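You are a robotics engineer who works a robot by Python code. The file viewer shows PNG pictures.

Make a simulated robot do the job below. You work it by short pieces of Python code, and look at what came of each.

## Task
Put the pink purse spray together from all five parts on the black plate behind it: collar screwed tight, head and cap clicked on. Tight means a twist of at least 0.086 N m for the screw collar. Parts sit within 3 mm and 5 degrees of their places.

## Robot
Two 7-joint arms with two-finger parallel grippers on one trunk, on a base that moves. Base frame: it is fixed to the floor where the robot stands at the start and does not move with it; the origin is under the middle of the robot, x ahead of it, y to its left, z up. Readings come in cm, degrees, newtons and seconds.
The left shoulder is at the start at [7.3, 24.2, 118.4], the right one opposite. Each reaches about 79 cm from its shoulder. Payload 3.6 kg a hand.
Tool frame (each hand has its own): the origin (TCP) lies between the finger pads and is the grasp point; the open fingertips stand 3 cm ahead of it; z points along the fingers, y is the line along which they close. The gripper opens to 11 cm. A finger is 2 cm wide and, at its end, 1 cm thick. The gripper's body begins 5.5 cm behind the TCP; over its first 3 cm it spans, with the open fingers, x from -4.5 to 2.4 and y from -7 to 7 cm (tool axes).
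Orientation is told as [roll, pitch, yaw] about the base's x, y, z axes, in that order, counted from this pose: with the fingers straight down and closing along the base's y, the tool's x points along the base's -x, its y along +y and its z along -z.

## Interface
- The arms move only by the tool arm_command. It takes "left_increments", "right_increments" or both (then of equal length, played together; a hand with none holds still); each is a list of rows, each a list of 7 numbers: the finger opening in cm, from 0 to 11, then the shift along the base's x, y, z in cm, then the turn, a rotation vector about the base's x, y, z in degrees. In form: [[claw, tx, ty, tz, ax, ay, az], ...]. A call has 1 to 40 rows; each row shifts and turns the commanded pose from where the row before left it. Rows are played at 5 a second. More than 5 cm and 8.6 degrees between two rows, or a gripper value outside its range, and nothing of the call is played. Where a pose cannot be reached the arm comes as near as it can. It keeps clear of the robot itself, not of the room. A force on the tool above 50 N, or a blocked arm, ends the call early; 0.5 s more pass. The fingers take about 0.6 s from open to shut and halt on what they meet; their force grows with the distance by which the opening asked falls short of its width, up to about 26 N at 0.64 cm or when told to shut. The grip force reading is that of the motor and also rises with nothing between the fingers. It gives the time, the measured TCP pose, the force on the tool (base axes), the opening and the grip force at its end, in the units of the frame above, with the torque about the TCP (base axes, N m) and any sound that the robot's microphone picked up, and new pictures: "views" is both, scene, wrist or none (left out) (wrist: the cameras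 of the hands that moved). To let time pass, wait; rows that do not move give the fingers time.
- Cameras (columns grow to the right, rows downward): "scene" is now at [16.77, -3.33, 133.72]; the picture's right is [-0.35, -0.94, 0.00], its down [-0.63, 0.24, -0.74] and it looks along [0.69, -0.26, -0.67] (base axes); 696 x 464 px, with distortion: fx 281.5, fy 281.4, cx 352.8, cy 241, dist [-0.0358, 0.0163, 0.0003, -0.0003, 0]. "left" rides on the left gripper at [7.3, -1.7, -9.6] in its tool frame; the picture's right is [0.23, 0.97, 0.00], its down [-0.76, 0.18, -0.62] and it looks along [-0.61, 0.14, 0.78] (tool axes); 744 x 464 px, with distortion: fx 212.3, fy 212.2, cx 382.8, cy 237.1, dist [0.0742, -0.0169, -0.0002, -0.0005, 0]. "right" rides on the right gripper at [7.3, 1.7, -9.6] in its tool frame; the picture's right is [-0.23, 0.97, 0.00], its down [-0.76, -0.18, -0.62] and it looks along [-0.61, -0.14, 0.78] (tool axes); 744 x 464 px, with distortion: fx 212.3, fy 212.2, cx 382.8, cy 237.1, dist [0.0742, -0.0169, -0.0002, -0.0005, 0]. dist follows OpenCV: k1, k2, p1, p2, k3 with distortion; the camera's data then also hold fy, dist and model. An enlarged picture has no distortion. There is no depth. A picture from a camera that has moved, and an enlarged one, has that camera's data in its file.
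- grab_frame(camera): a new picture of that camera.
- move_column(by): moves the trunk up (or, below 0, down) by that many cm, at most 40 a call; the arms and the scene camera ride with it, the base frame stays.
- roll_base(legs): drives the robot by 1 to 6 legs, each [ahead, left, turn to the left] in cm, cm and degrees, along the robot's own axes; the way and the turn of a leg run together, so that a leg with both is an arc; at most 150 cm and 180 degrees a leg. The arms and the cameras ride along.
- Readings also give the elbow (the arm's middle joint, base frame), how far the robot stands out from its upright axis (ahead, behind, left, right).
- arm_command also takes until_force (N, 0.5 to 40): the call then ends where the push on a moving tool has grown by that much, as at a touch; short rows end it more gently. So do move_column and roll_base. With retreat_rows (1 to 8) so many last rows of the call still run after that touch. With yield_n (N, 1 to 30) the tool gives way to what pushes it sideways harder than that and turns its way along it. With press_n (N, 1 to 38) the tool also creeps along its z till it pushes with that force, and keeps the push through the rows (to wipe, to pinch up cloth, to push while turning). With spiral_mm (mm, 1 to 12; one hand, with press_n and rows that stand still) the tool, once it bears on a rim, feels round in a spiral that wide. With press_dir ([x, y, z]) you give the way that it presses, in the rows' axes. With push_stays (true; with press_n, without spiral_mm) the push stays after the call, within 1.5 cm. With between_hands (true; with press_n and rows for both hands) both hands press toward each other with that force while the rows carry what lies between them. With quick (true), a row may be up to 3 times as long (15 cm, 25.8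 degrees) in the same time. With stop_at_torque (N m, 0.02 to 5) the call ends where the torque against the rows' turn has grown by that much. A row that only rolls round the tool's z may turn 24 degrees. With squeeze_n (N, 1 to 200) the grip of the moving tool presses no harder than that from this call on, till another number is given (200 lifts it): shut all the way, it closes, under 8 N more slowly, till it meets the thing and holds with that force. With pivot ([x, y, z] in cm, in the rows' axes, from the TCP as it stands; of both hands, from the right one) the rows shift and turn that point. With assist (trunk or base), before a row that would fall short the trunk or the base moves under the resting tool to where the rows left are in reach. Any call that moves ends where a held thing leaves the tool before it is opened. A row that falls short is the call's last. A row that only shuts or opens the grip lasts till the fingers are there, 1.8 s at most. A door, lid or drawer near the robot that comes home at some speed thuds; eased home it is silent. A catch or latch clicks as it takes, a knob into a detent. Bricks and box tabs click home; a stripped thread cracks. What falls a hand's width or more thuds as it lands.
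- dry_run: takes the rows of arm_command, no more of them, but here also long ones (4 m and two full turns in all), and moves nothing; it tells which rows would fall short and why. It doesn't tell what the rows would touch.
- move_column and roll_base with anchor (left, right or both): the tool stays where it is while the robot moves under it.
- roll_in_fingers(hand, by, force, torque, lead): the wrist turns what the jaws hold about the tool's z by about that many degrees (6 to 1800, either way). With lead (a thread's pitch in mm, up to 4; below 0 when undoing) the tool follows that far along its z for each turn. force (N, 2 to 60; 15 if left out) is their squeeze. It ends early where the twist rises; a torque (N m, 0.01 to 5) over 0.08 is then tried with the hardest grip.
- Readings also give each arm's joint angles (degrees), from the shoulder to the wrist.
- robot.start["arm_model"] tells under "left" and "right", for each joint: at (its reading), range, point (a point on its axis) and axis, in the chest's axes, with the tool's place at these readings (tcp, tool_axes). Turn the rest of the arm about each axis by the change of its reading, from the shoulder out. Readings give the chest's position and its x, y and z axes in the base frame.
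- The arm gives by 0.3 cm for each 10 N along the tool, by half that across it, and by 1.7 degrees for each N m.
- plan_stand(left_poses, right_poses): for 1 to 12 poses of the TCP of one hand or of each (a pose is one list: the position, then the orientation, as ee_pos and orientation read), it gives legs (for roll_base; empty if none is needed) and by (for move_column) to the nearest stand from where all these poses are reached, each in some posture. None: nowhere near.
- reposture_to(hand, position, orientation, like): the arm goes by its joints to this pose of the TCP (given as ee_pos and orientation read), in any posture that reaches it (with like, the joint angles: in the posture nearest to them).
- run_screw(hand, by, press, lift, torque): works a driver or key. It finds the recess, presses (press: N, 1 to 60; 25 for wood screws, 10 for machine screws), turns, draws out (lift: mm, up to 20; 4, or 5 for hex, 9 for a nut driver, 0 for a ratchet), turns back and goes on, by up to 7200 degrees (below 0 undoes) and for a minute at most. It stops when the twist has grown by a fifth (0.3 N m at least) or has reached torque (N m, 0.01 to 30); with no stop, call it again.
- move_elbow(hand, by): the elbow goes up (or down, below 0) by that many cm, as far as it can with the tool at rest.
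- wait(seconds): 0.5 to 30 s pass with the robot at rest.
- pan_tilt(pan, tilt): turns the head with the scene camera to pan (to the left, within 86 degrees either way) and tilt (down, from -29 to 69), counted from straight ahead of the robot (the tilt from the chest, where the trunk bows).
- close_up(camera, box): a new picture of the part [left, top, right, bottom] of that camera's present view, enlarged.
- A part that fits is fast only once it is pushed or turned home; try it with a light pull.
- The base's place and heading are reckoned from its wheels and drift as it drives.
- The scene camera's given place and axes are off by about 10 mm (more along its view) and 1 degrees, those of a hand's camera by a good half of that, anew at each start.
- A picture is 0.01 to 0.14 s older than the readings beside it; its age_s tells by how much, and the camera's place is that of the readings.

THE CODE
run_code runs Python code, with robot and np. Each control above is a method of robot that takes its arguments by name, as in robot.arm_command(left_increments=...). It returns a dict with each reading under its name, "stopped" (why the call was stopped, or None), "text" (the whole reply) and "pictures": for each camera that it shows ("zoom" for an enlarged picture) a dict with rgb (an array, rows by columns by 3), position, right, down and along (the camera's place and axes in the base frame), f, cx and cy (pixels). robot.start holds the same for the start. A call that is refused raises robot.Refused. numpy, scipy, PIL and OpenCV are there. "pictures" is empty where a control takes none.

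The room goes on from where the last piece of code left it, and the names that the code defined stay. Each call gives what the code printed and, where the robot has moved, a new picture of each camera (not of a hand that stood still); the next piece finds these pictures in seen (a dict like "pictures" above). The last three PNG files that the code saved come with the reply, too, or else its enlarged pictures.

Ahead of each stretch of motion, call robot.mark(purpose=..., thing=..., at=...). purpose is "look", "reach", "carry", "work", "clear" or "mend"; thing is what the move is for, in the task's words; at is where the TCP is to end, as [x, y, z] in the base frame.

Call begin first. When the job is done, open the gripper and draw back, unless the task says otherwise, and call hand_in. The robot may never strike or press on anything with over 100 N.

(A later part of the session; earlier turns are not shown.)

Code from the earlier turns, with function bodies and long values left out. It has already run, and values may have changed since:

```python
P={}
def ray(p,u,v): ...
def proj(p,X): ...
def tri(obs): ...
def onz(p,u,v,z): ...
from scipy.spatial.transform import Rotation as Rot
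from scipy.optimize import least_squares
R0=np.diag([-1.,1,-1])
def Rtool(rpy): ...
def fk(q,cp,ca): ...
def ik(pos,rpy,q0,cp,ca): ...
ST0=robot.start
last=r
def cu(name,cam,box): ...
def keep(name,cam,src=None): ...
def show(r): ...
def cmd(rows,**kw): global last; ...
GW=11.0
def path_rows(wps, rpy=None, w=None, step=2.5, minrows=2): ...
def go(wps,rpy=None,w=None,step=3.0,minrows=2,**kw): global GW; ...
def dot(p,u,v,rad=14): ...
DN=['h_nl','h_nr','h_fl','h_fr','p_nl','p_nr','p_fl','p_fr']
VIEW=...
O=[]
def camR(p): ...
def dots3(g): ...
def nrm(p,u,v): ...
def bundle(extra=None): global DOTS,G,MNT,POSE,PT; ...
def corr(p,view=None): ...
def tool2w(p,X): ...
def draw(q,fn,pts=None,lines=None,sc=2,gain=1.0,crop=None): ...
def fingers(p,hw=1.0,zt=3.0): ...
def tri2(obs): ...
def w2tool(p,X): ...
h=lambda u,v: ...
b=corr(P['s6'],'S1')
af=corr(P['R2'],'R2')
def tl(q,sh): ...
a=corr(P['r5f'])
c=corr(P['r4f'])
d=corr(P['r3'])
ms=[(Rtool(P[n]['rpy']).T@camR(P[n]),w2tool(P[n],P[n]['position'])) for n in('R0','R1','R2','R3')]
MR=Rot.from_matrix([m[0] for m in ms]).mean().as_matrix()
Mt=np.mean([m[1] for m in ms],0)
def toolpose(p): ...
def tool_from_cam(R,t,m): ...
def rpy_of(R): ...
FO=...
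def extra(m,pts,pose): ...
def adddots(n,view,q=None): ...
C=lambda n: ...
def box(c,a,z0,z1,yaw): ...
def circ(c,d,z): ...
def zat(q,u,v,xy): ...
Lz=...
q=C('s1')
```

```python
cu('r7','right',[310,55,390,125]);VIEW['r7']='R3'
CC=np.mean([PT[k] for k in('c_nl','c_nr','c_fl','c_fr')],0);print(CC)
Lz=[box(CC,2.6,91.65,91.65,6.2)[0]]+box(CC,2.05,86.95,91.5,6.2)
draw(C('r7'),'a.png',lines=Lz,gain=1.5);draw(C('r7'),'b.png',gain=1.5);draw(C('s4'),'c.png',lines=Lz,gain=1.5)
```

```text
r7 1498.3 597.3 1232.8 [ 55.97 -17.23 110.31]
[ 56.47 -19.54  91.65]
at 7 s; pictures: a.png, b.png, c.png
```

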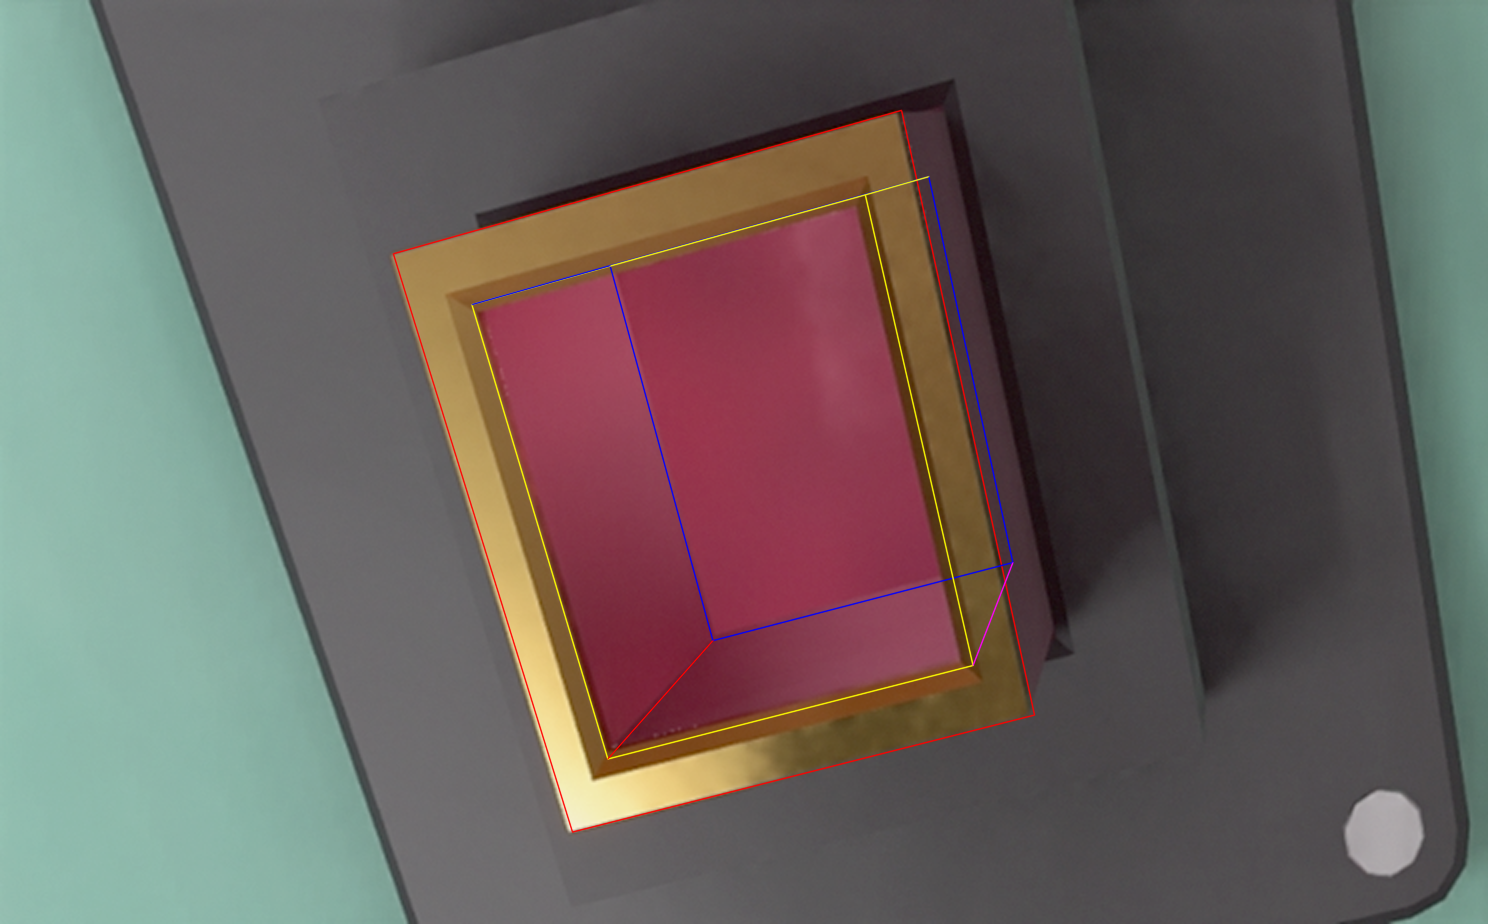

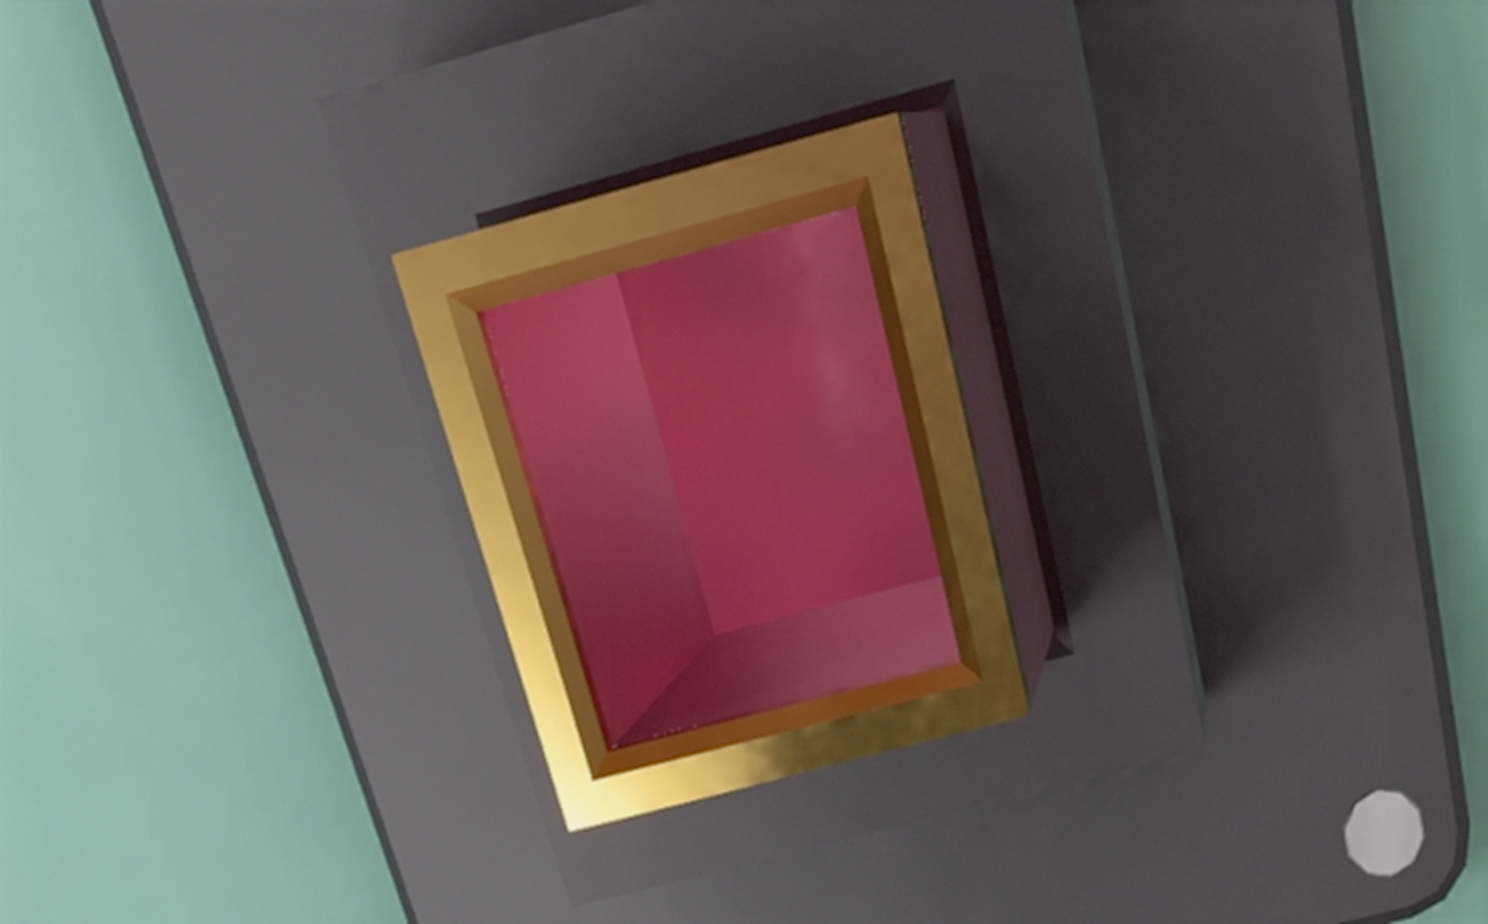

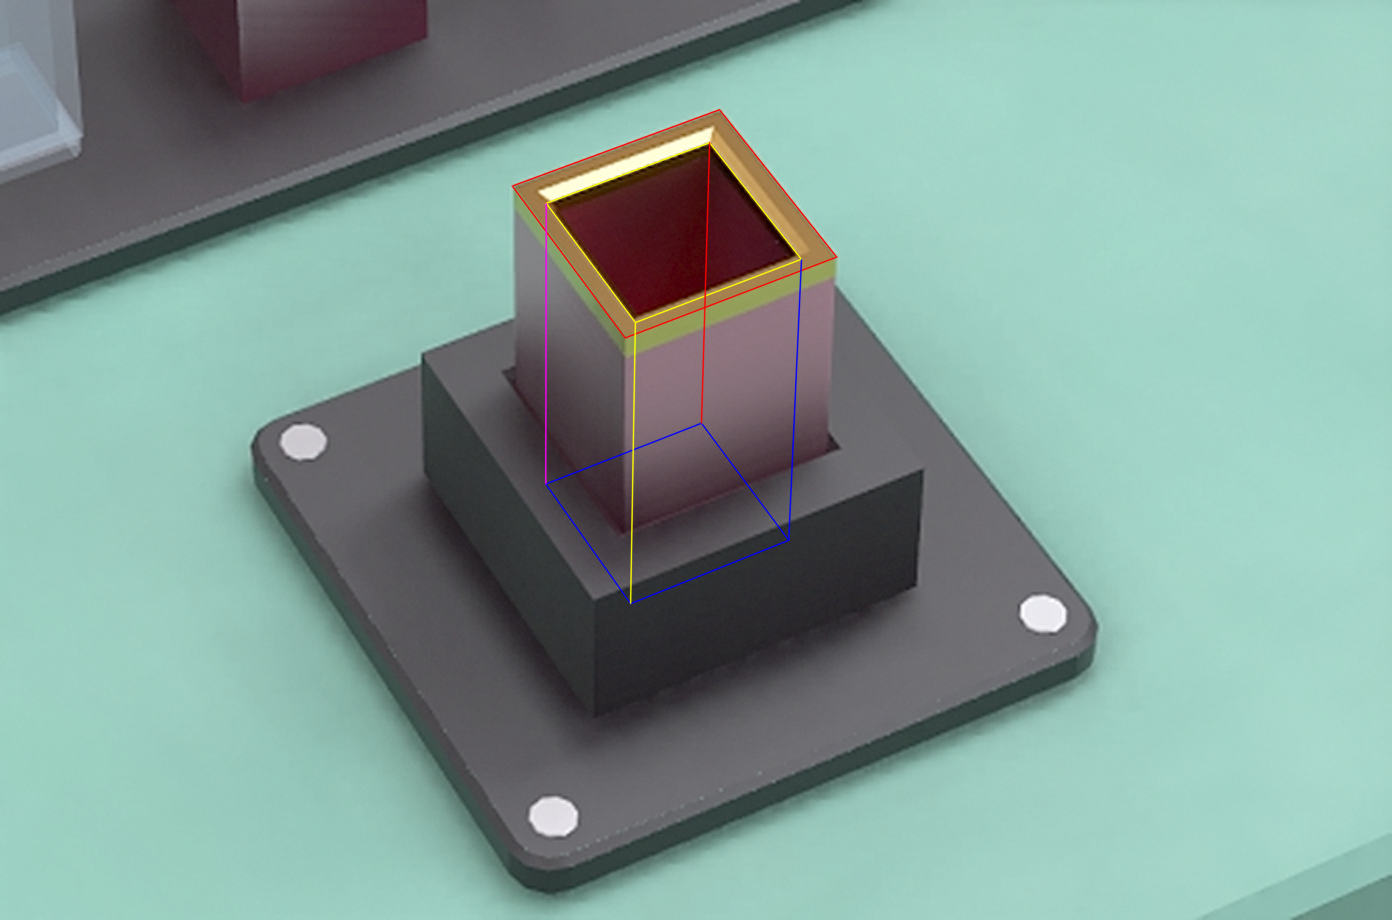

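```python
VI=np.array([65.50,-14.13])
go([[65.3,-14.4,98.5],[VI[0],VI[1],96.3]],rpy=[0,0,6.2],w=3.5,step=2.0,views='both');
def around(cam,X,half):
    p=last['pictures'].get(cam) or robot.grab_frame(camera=cam)['pictures'][cam]
    p=dict(p,cam=cam);q=corr(p);uv=proj(q,np.array(X,float));H,W=p['rgb'].shape[:2]
    return [max(0,uv[:,0].min()-half),max(0,uv[:,1].min()-half),min(W,uv[:,0].max()+half),min(H,uv[:,1].max()+half)]
def loc(view,names=None,box=None):
    # hand-camera pose from the plates' dots; gives the tool's pose
    n='z'+view
    if names is None:
        cu(n,'right',box or around('right',[DOTS[k] for k in DN],15));names=[n]
    O[:]=[o for o in O if o[0] not in names]
    for n in names: adddots(n,view)
    ob=[o for o in O if o[0] in names];q=corr(P[names[0]]);Rq=camR(q)
    def f(x):
        R=Rot.from_rotvec(x[3:],degrees=True).as_matrix()@Rq;t=q['position']+x[:3];r=[x/[.1,.1,.1,.1,.1,.1]]
        for o in ob:
            c=R.T@(DOTS[o[1]]-t);r.append((c[:2]/c[2]-nrm(P[o[0]],o[2],o[3]))*P[o[0]]['f']/0.4)
        return np.concatenate(r)
    s=least_squares(f,np.zeros(6),loss='soft_l1');x=s.x
    POSE[view]=(Rot.from_rotvec(x[3:],degrees=True).as_matrix()@Rq,q['position']+x[:3])
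    Rt,tt=tool_from_cam(*POSE[view],MNT['R']);R2,t2=toolpose(P[names[0]])
    print('corr',x,'maxres',np.abs(s.fun).max().round(1),'| tool seen',tt,rpy_of(Rt),'| by cam data',t2,rpy_of(R2))
    return Rt,tt
Rt,tt=loc('R4')
cu('r8','right',around('right',[[*VI,86.7],[*VI,93.5]],30));VIEW['r8']='R4'
draw(C('r8'),'a.png',lines=box(VI,1.92,86.8,92.15,6.2),gain=1.3)
cu('s10','scene',around('scene',[[*VI,86.7],[*VI,95]],12));VIEW['s10']='S3'
draw(C('s10'),'b.png',gain=1.3);draw(C('zR4'),'c.png',pts=[DOTS[k] for k in DN],sc=1)
```

```text
t 8.5 pos [65.38, -13.82, 96.27] rpy [0.0, 0.1, 6.2] F [1.0, -0.7, 0.4] T [-0.01, 0.02, -0.01] w 3.51 gf 0.1 stopped None
  q [98.3, 32.3, -95.4, 97.1, -122.6, 102.1, -153.2] chest [20.76, -0.09, 118.79]
   {"right joints allow a turn about the tool's z of": [350.0, -20.0]}
zR4 425.1 498.3 446.0 [ 58.16 -12.9  105.85]
zR4 dots 7
corr [-0.03 -0.07  0.12 -0.07  0.02  0.07] maxres 1.2 | tool seen [ 65.41 -13.85  96.34] [-0.05  0.09  6.24] | by cam data [ 65.44 -13.77  96.22] [0.01 0.07 6.17]
r8 979.1 403.1 388.3 [ 58.16 -12.9  105.85]
s10 2529.2 391.0 -188.8 [ 32.13  -3.39 133.72]
at 8 s; pictures: scene, right, a.png, b.png, c.png
```

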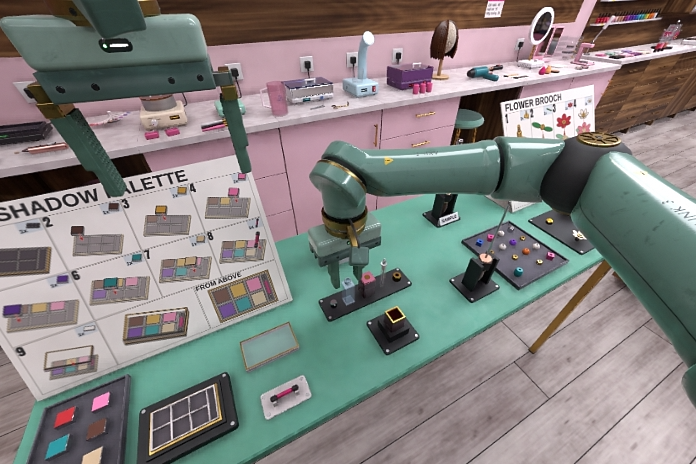

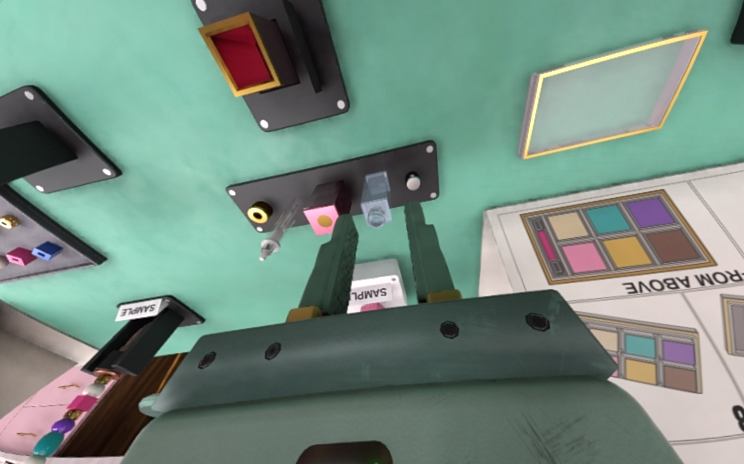

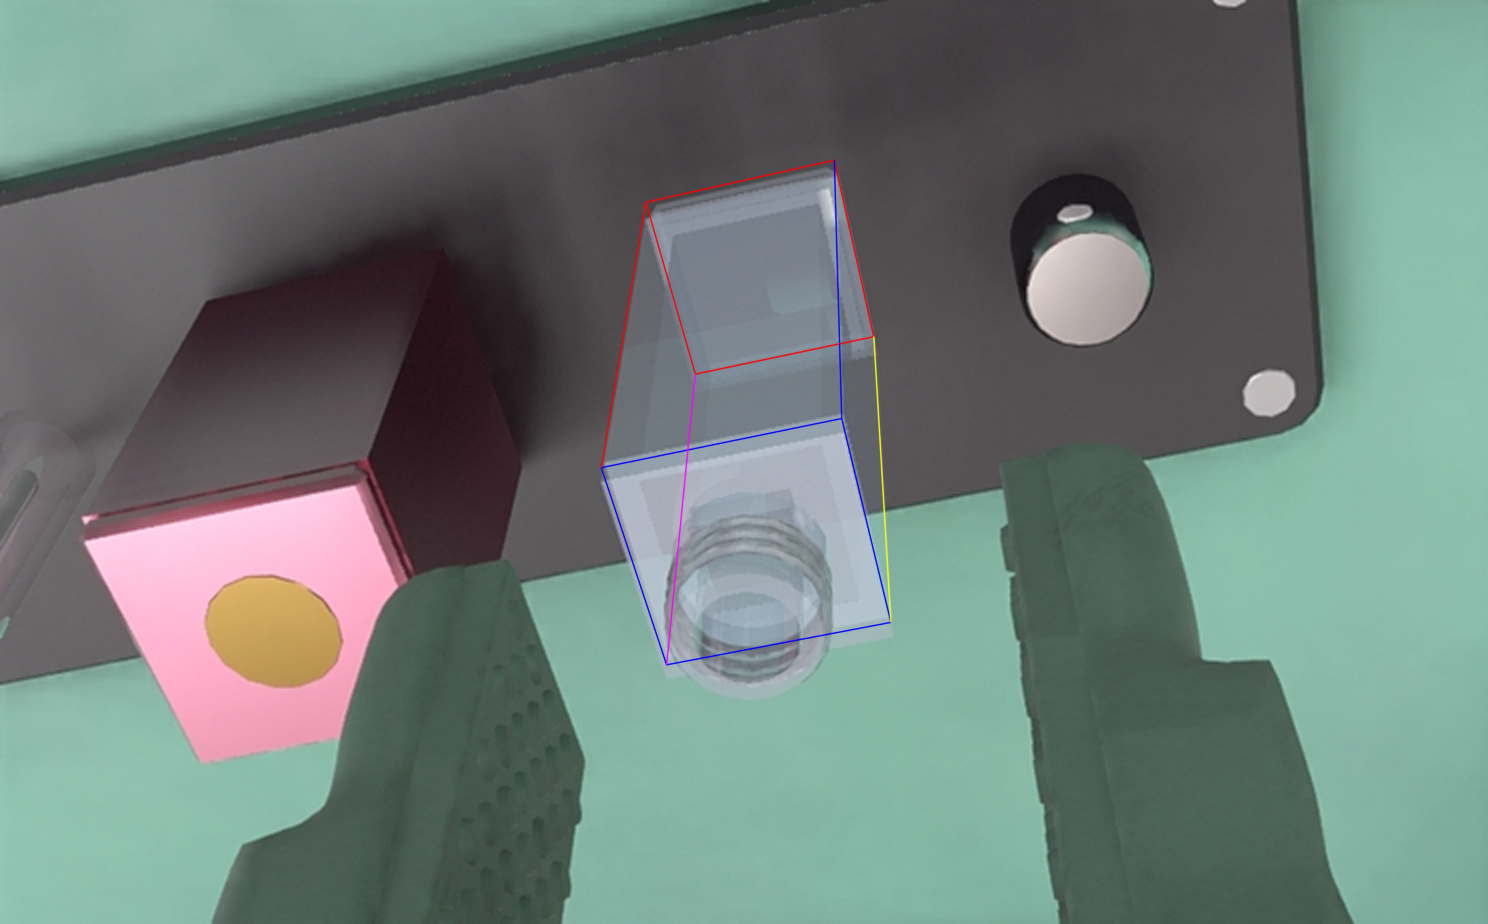

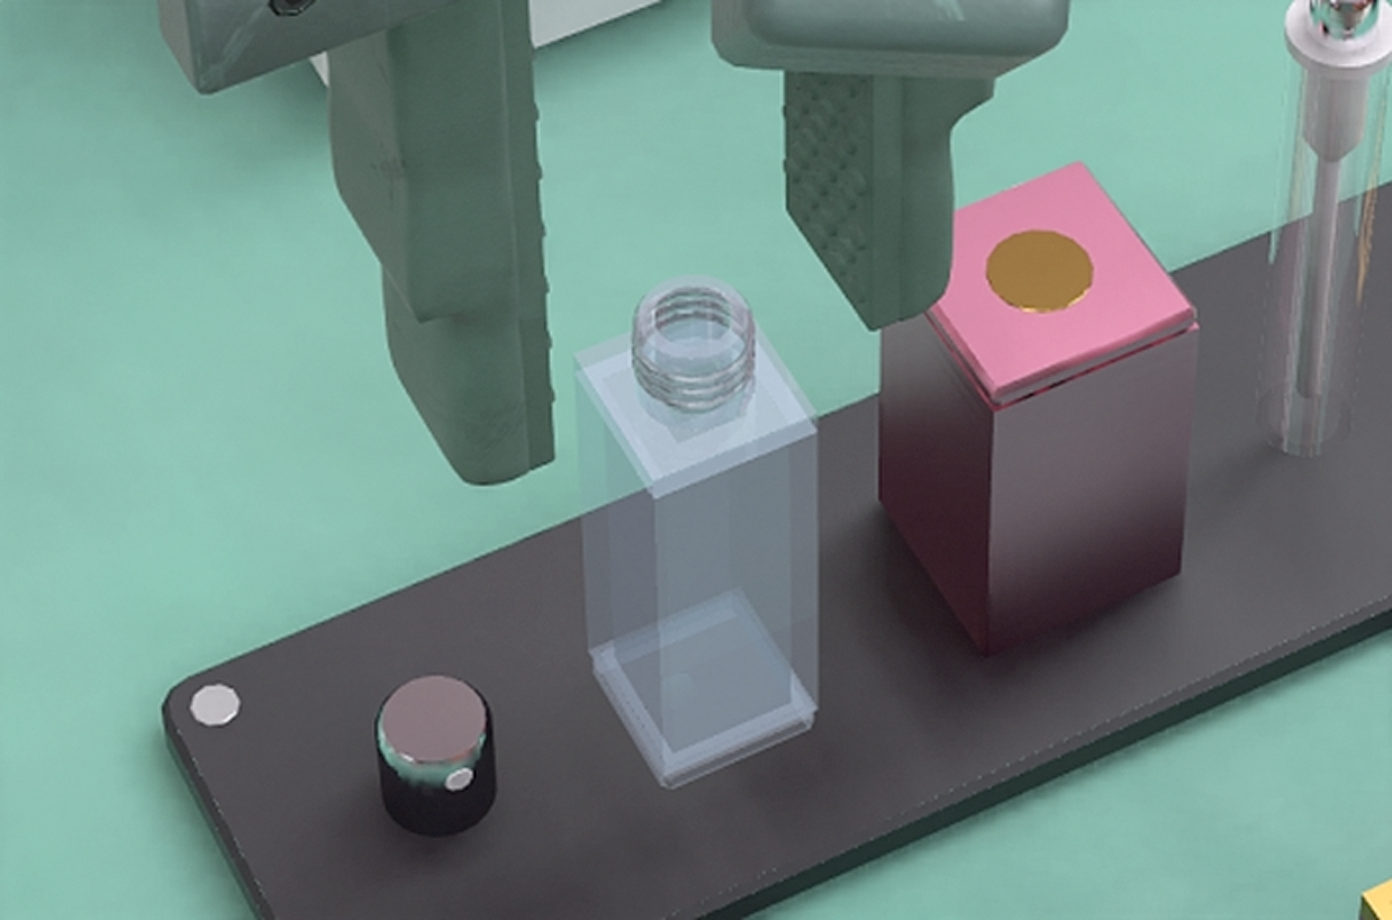

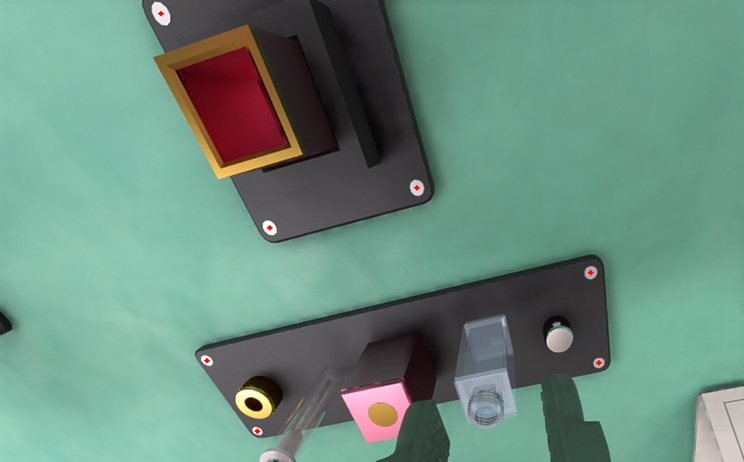

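```python
FO+=[('r8','R4',1,1,*h(1000,463)),('r8','R4',1,-1,*h(510,558)),('r8','R4',-1,-1,*h(584,762)),('s10','R4',1,1,*h(554,460)),('s10','R4',1,-1,*h(873,332)),('s10','R4',-1,-1,*h(786,208))]
O+=[('r8','cap',*h(274,631),1.0),('r8','head',*h(1088,288),1.0),('s10','head',*h(434,718),1.0),('s10','cap',*h(1039,270),1.0),('r8','vial',*h(749,630),1.5),('s10','vial',*h(693,324),1.5)]
for k,L in {'v_nl':[('s9',277,222),('s2',263,195),('r6',384,264),('r8',*h(840,417)),('s10',*h(654,498))],'v_nr':[('s9',371,180),('s2',353,161),('r6',209,296),('r8',*h(602,468))],'v_fl':[('s9',231,146),('s2',227,130),('r8',*h(893,636)),('s10',*h(573,354))],'v_fr':[('r8',*h(666,679)),('r6',232,456),('s2',318,103)]}.items():
    if k!='v_fr': O+=[(n,k,u,v,2.) for n,u,v in L]
bundle(extra);print(extra(MNT,PT,POSE))
Rt,tt=tool_from_cam(*POSE['R4'],MNT['R']);print(tt,rpy_of(Rt))
```

```text
cost 64.59874160160435 433
G [ 56.47 -19.53  86.61   6.17   6.28  66.38 -18.46  86.6    6.15   4.39
  18.74] sd [0.06 0.05 0.1  0.17 0.02 0.07 0.05 0.1  0.17 0.01 0.05]
mount {'S': array([-1.02, -0.54,  0.07,  0.38,  0.37,  0.75]), 'R': array([ 0.16, -0.84, -0.26,  0.36,  0.22, -0.21]), 'L': array([ 0.42, -0.55, -0.24,  0.2 ,  0.08,  0.63])} [0.03 0.03 0.06 0.09 0.12 0.14]
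base [-0.07  0.01  0.01]
L0 [ 0.   -0.04 -0.02 -0.02 -0.01  0.01]
L1 [-0.02  0.05  0.01  0.05  0.03 -0.05]
R0 [-0.01  0.02  0.01  0.03 -0.01  0.03]
R1 [ 0.01 -0.02  0.    0.01  0.01 -0.07]
R2 [ 0.04  0.01 -0.04 -0.03 -0.04 -0.01]
R3 [-0.    0.02 -0.02 -0.01  0.04  0.03]
R4 [-0.03 -0.04  0.06 -0.05 -0.03  0.07]
S0 [ 0.    0.02  0.01 -0.02 -0.   -0.  ]
S1 [-0.01  0.   -0.01  0.02 -0.02 -0.01]
S3 [ 0.01 -0.01  0.    0.01  0.01 -0.01]
c_fl [ 57.63 -18.1   91.55]
c_fr [ 57.91 -20.67  91.53]
c_nl [ 55.07 -18.34  91.62]
c_nr [ 55.33 -20.95  91.54]
cap [ 66.36 -18.45  91.3 ]
collar [ 67.17 -25.97  87.89]
head [ 65.56 -10.93  87.85]
pumptop [ 66.77 -22.23  94.66]
v_fl [ 66.41 -13.04  92.16]
v_nl [ 64.51 -13.25  91.95]
v_nr [ 64.63 -15.15  92.11]
vial [ 65.59 -14.11  93.1 ]
[('s5', 'c_nl', array([0. , 2.8])), ('r5', 'c_nl', array([-3.7,  1.2]))]
[-0.28  0.08  0.07  0.17 -0.1  -0.53  0.25 -1.23 -0.23 -0.34  0.16  0.08
  0.03  0.34  0.06  0.16 -0.29 -0.48  0.44  0.03 -0.16  0.    0.44  0.13
  0.39  0.2   0.2  -0.23  0.1   0.3   0.06 -1.14 -0.07  0.04 -0.71 -0.13
  0.05  0.75]
[ 65.41 -13.82  96.28] [-0.04  0.04  6.24]
at 8 s; pictures: none, as the robot has not moved
```

```python
def rel(d,w=None,n=3,rv=(0,0,0),tail=0,**kw):
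    global GW
    if w is not None: GW=w
    t=np.linspace(0,1,n+1);s=np.diff(3*t**2-2*t**3)
    return cmd([[GW]+list(np.array(d)*k)+list(np.array(rv)*k) for k in s]+[[GW,0,0,0,0,0,0]]*tail,**kw)
def grip(f,**kw):
    global GW
    GW=0;return cmd([[0,0,0,0,0,0,0]]*2,squeeze_n=f,**kw)
VI=np.array([65.55,-14.10])
robot.mark(purpose="reach",thing="glass vial",at=[65.55,-14.1,94.45])
rel([0.14,-0.28,-1.83],w=3.0,n=3)
grip(15,views='both')
Rt,tt=loc('R5')
cu('r9','right',around('right',[[*VI,86.7],[*VI,93.5]],30));VIEW['r9']='R5'
draw(C('r9'),'a.png',lines=box(VI,1.92,86.7,92.07,6.2),gain=1.3)
cu('s11','scene',around('scene',[[*VI,86.7],[*VI,95]],12));VIEW['s11']='S3'
draw(C('s11'),'b.png',lines=box(VI,1.92,86.7,92.07,6.2),gain=1.3)
```

```text
t 9.4 pos [65.47, -14.22, 94.44] rpy [0.0, 0.1, 6.2] F [0.1, 0.4, 0.1] T [-0.04, -0.01, 0.01] w 2.99 gf 0.1 stopped None
  q [96.4, 32.5, -96.0, 96.3, -123.3, 100.1, -152.9] chest [20.76, -0.1, 118.79]
   {"right joints allow a turn about the tool's z of": [350.0, -20.0]}
t 10.8 pos [65.6, -14.0, 94.46] rpy [-0.1, -0.2, 6.1] F [0.3, -0.5, 2.0] T [-0.03, -0.04, 0.0] w 1.93 gf 12.5 stopped None
  q [96.5, 32.4, -96.1, 96.6, -123.6, 100.1, -152.5] chest [20.75, -0.1, 118.79]
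   {'left_mean force': [0.0, -0.29, -0.14], 'right_mean force': [0.26, -0.33, 0.46], "right joints allow a turn about the tool's z of": [350.0, -20.0]}
zR5 411.0 506.4 431.1 [ 58.3  -13.01 103.98]
zR5 dots 6
corr [-0.07 -0.09  0.12 -0.03  0.01  0.05] maxres 1.2 | tool seen [ 65.55 -14.03  94.51] [-0.29 -0.14  6.16] | by cam data [ 65.62 -13.94  94.39] [-0.26 -0.15  6.11]
r9 905.1 392.1 329.9 [ 58.3  -13.01 103.98]
s11 2479.4 390.2 -176.0 [ 32.12  -3.4  133.72]
at 11 s; pictures: scene, right, a.png, b.png
```

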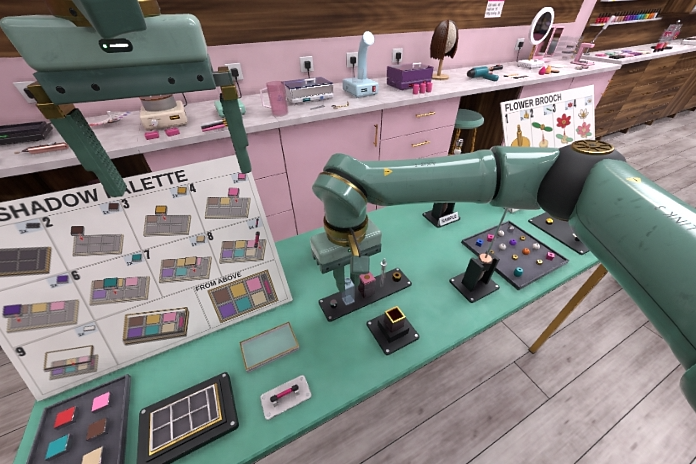

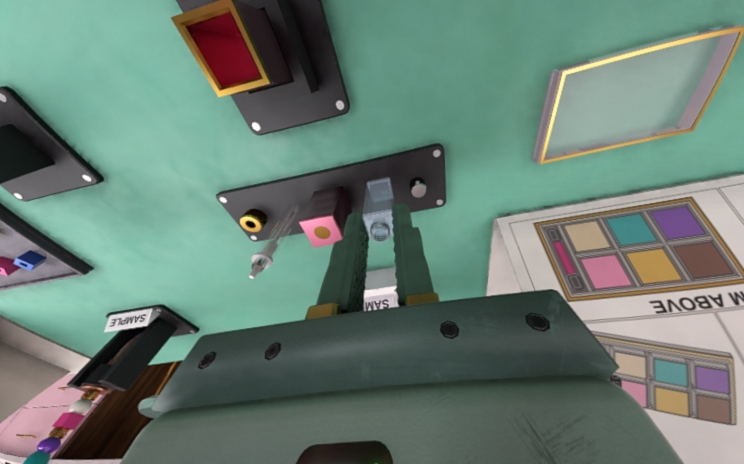

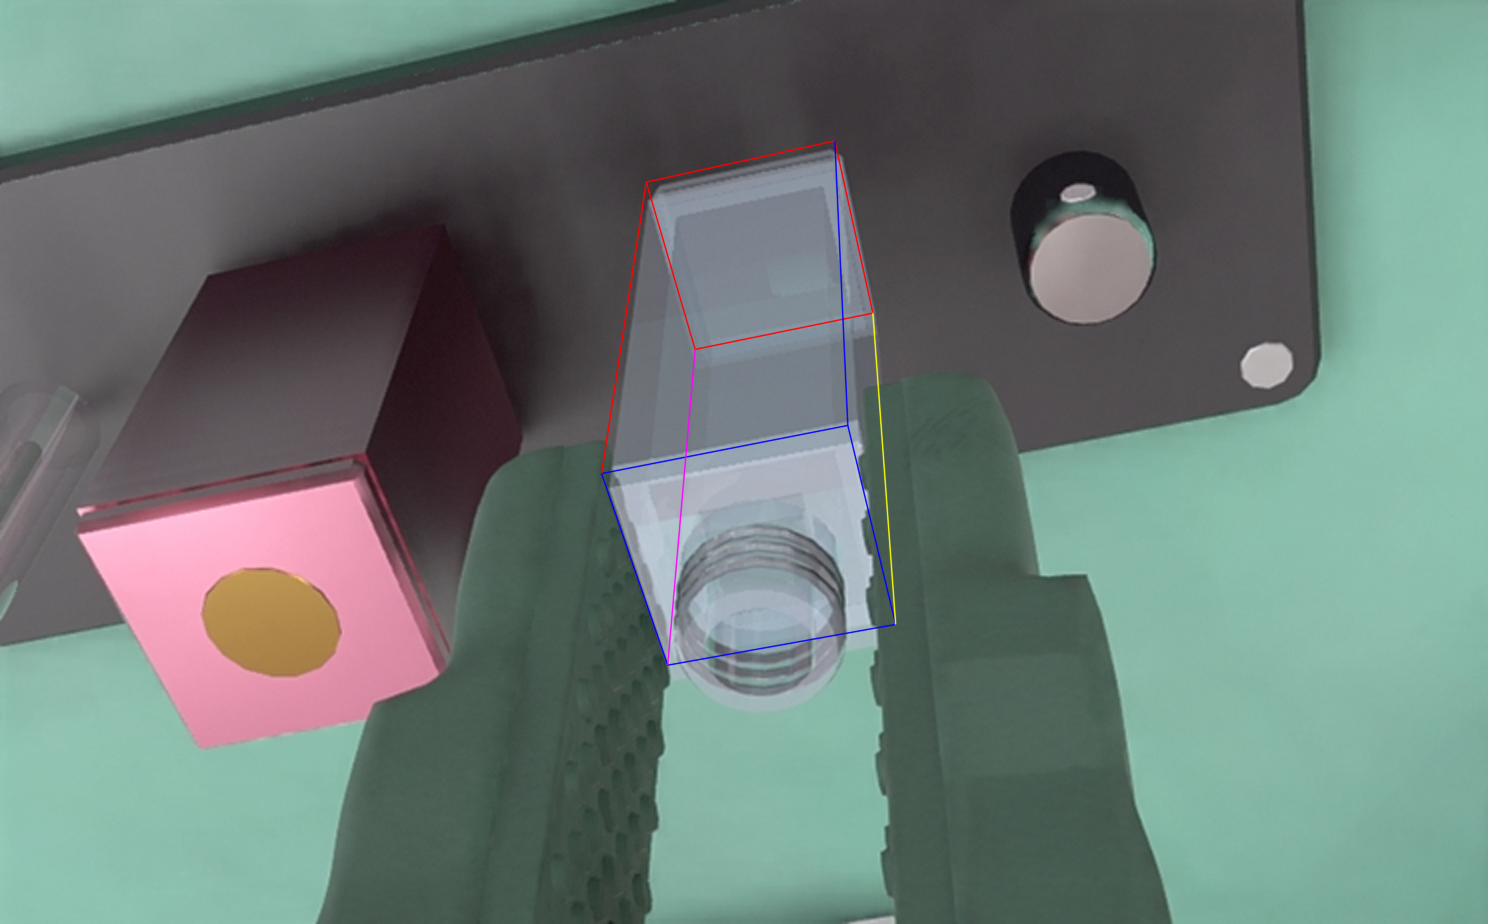

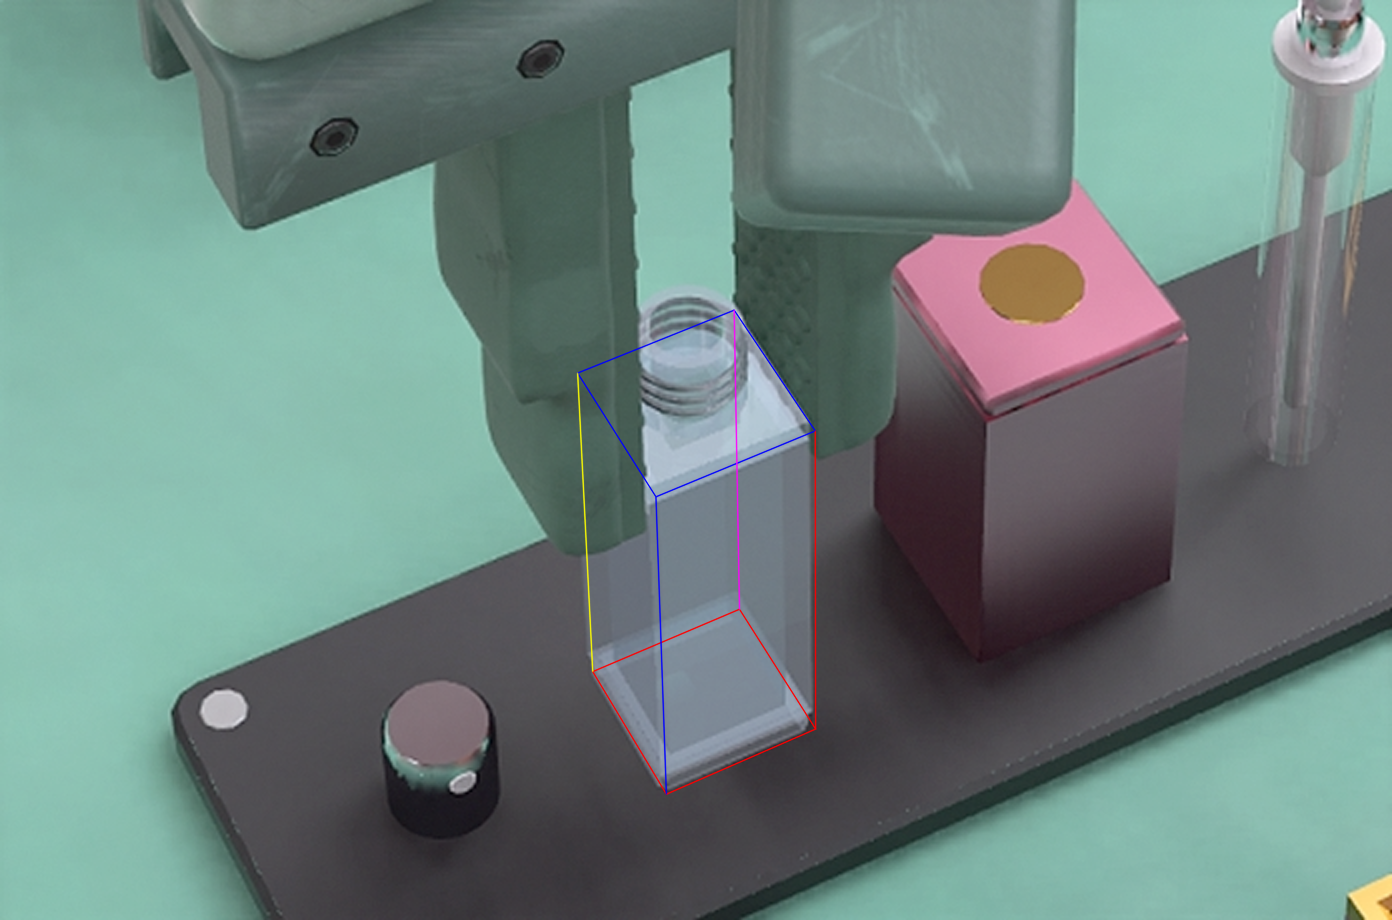

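```python
CC=np.array([56.48,-19.52]);ZR=91.55
def to_tool(L,Rt,tt): return [(np.array(l)-tt)@Rt for l in L]
def to_w(L,Rt,tt): return [np.array(l)@Rt.T+tt for l in L]
HV=to_tool(box([65.60,-14.06],1.92,86.7,92.07,6.2),Rt,tt)
robot.mark(purpose="carry",thing="glass vial into the pink case",at=[56.45,-19.5,94.75])
go([[65.5,-14.1,101.3],[57.2,-19.1,101.3],[56.43,-19.5,100.0]],step=2.5,views='both')
def look(view,zs,lines=None,half=22,sh=10,xy=None,gain=1.4):
    global Rt,tt
    xy=CC if xy is None else xy
    Rt,tt=loc(view)
    cu('a'+view,'right',around('right',[[*xy,z] for z in zs],half));VIEW['a'+view]=view
    cu('b'+view,'scene',around('scene',[[*xy,z] for z in zs],sh));VIEW['b'+view]='S3'
    L=lines() if lines else None
    draw(C('a'+view),'a.png',lines=L,gain=gain);draw(C('b'+view),'b.png',lines=L,gain=gain)
look('R6',[90,98.5],lambda:to_w(HV,Rt,tt)+[box(CC,2.6,ZR,ZR,6.2)[0]])
print('bottom',to_w(HV,Rt,tt)[0][:4].mean(0),'top',to_w(HV,Rt,tt)[1][:4].mean(0))
```

```text
t 13.5 pos [56.51, -19.64, 100.23] rpy [-0.1, -0.1, 6.1] F [0.6, 0.3, 0.4] T [0.0, 0.02, -0.02] w 1.93 gf 13.0 stopped None
  q [103.0, 49.7, -93.6, 122.6, -122.0, 107.3, -147.7] chest [20.76, -0.11, 118.77]
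   {"right joints allow a turn about the tool's z of": [350.0, -30.0]}
zR6 612.5 325.3 355.4 [ 49.12 -18.7  109.71]
zR6 dots 7
corr [-0.    0.02  0.11 -0.01 -0.03 -0.01] maxres 1.1 | tool seen [ 56.42 -19.58 100.21] [-0.16 -0.06  6.17] | by cam data [ 56.42 -19.6  100.1 ] [-0.14 -0.04  6.19]
aR6 1019.4 378.1 380.6 [ 49.12 -18.7  109.71]
bR6 2567.9 -52.1 -347.2 [ 32.13  -3.41 133.7 ]
bottom [ 56.46 -19.6   92.4 ] top [ 56.46 -19.61  97.77]
at 13 s; pictures: scene, right, a.png, b.png
```

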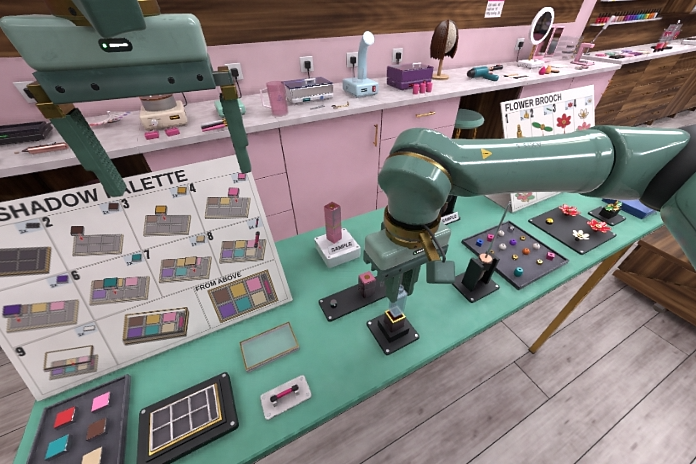

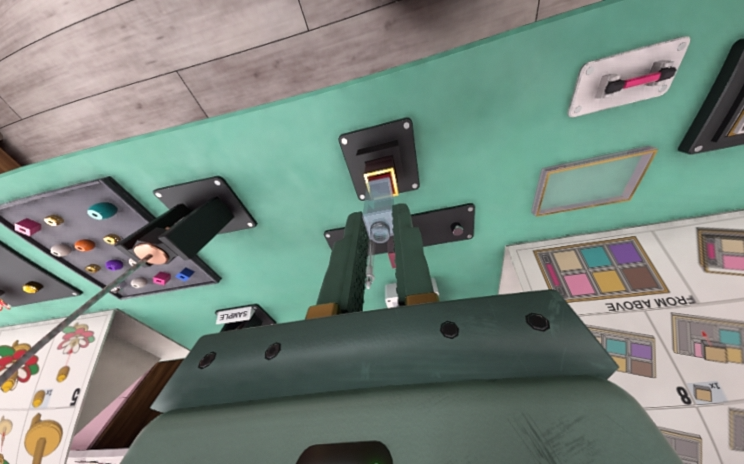

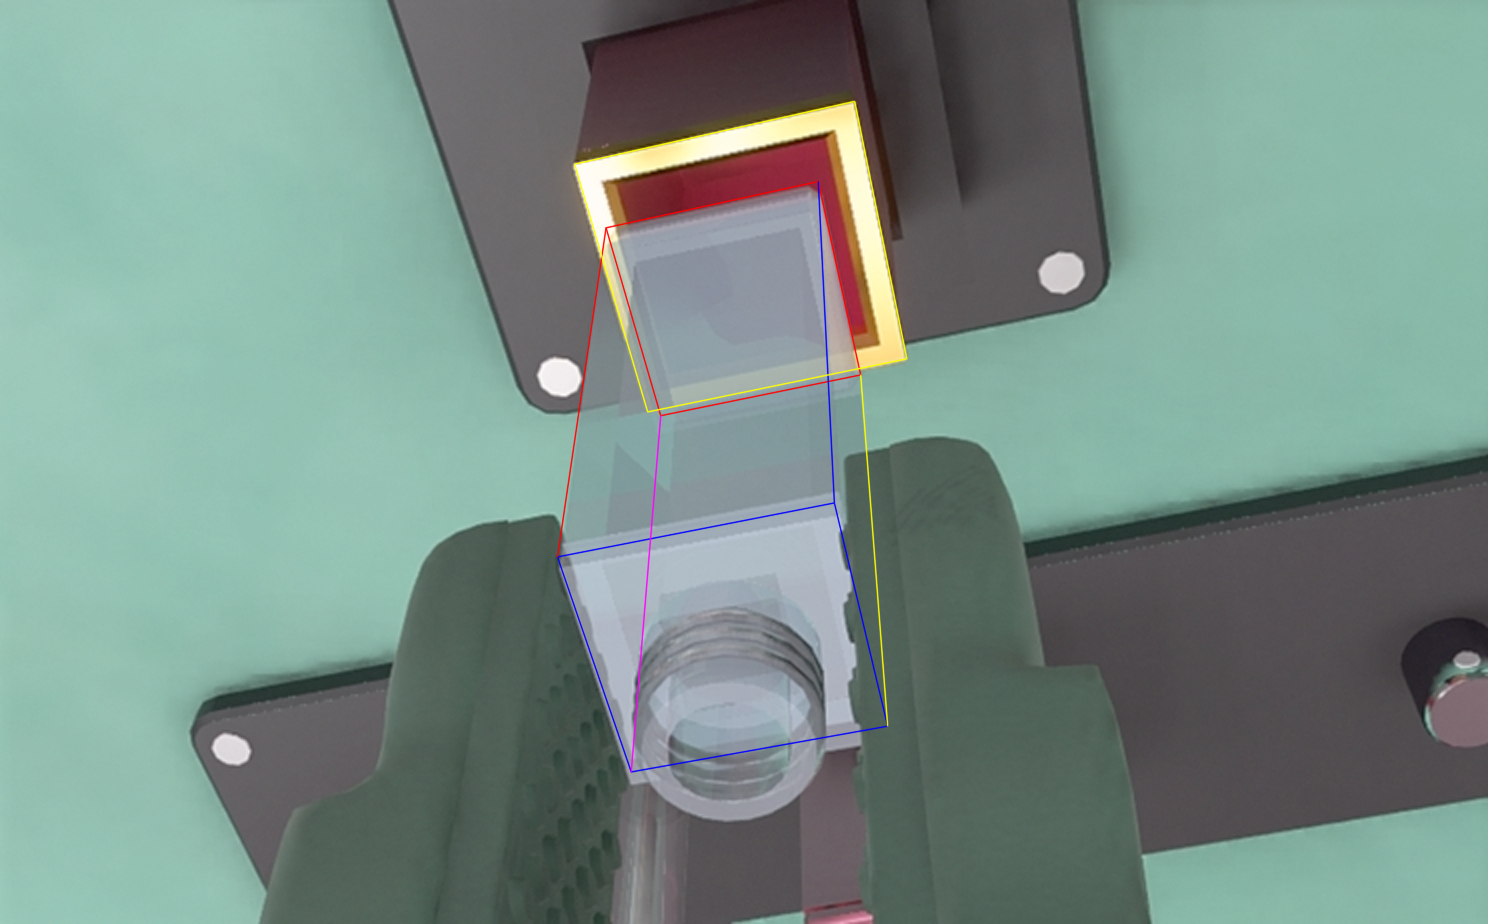

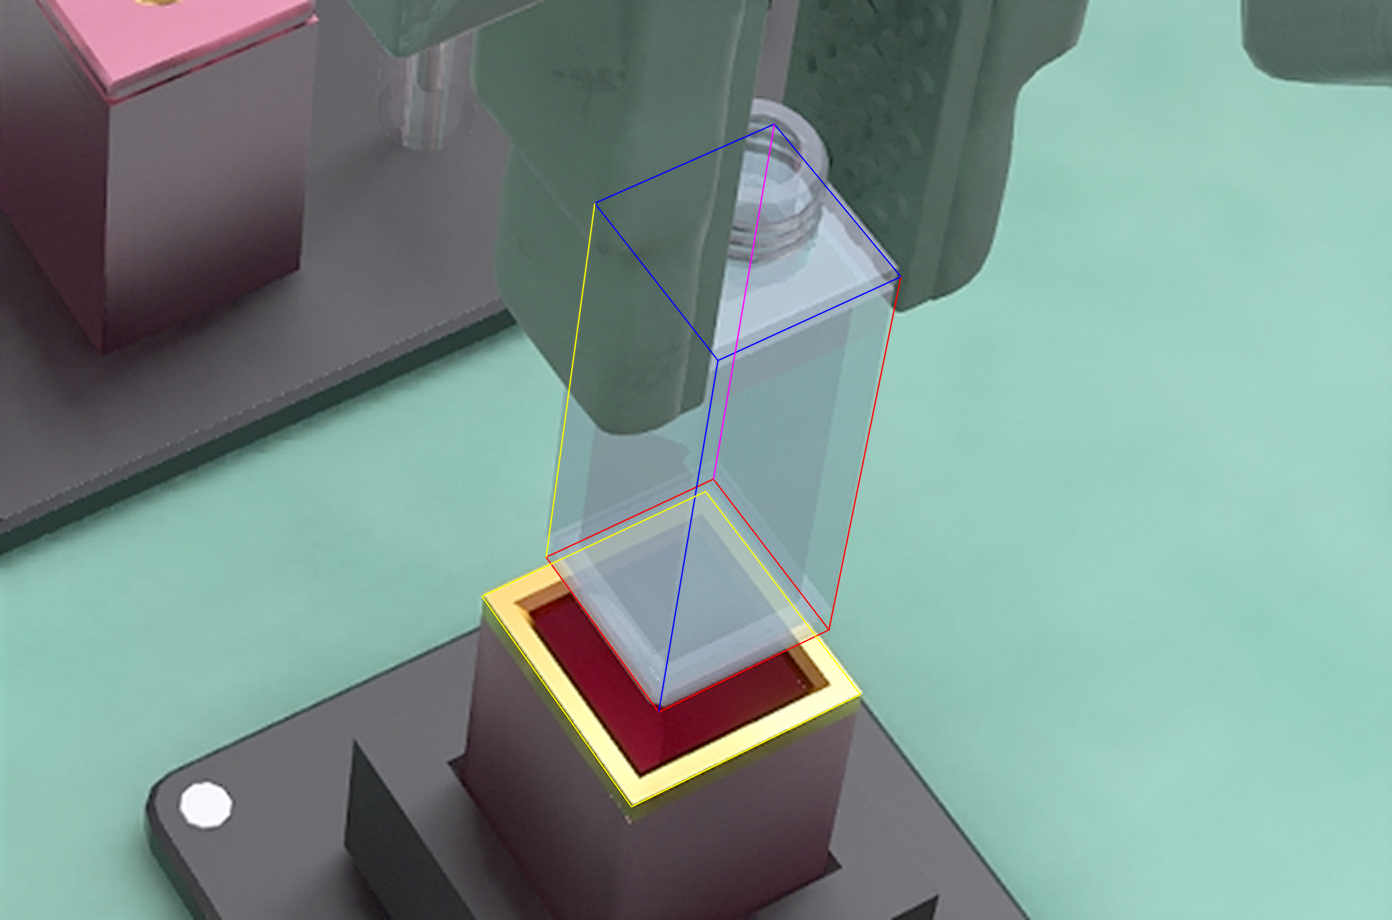

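```python
rows=[[0,0.02,0.06,-0.3,0,0,0]]+[[0,0,0,-0.3,0,0,0]]*3+[[0,0,0,-0.5,0,0,0]]*7+[[0,0,0,-0.25,0,0,0]]*2+[[0,0,0,-0.1,0,0,0]]*6
cmd(rows,until_force=5,views='both')
look('R7',[89,94],lambda:to_w(HV,Rt,tt)[1:2]+[box(CC,2.6,ZR,ZR,6.2)[0]],half=30)
print('bottom',to_w(HV,Rt,tt)[0][:4].mean(0),'top',to_w(HV,Rt,tt)[1][:4].mean(0));print(last['text'])
```

```text
t 17.6 pos [56.31, -19.62, 94.92] rpy [-0.1, -0.2, 6.1] F [-1.0, -0.1, 2.5] T [0.01, 0.01, -0.03] w 1.89 gf 15.9 stopped stopped in row 18 (right hand): the force on the tool changed by as much as was asked; the commanded pose now lies on the row's line, as far along as the tool got
  q [96.4, 49.2, -96.7, 121.8, -127.0, 101.0, -144.4] chest [20.74, -0.1, 118.77]
   {"right joints allow a turn about the tool's z of": [340.0, -30.0], 'stopped in row 18 (right hand)': "the force on the tool changed by as much as was asked; the commanded pose now lies on the row's line, as far along as the tool got"}
zR7 564.8 321.6 287.6 [ 49.04 -18.68 104.43]
zR7 dots 6
corr [ 0.07  0.08 -0.03  0.04 -0.01 -0.08] maxres 0.8 | tool seen [ 56.43 -19.52  94.81] [-0.25 -0.17  6.14] | by cam data [ 56.36 -19.6   94.84] [-0.29 -0.16  6.22]
aR7 985.0 377.9 304.7 [ 49.04 -18.68 104.43]
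bR7 3561.2 -188.3 -697.3 [ 32.1  -3.4 133.7]
bottom [ 56.48 -19.55  87.  ] top [ 56.48 -19.55  92.37]
clock: 17.6
left_ee_pos: [62.84, 4.29, 122.83]
left_orientation: [0.0, -0.2, 0.1]
left_contact_force: [-0.3, -0.2, -0.5]
left_torque: [0.01, 0.0, -0.01]
left_gripper_width: 10.98
left_grip_force: 0.1
left_joint angles: [126.4, 13.9, -86.3, 77.4, 164.0, -133.2, 117.0]
left_elbow: [50.05, 28.51, 133.14]
right_ee_pos: [56.31, -19.62, 94.92]
right_orientation: [-0.1, -0.2, 6.1]
right_contact_force: [-1.0, -0.1, 2.5]
right_torque: [0.01, 0.01, -0.03]
right_gripper_width: 1.89
right_grip_force: 15.9
right_joint angles: [96.4, 49.2, -96.7, 121.8, -127.0, 101.0, -144.4]
right_elbow: [44.87, -46.06, 117.41]
right joints allow a turn about the tool's z of: [340.0, -30.0]
trunk travel left (down, up): [-30.0, 46.3]
robot x, y, heading: [15.61, 0.21, 0.2]
stands out: [53.2, 29.4, 35.3, 52.4]
chest position: [20.74, -0.1, 118.77]
chest axes: [[0.989, -0.001, -0.1477], [0.001, 1.0, 0.0001], [0.1477, -0.0002, 0.989]]
head pan, tilt: [-20.5, 42.2]
stopped in row 18 (right hand): the force on the tool changed by as much as was asked; the commanded pose now lies on the row's line, as far along as the tool got
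at 18 s; pictures: scene, right, a.png, b.png
```

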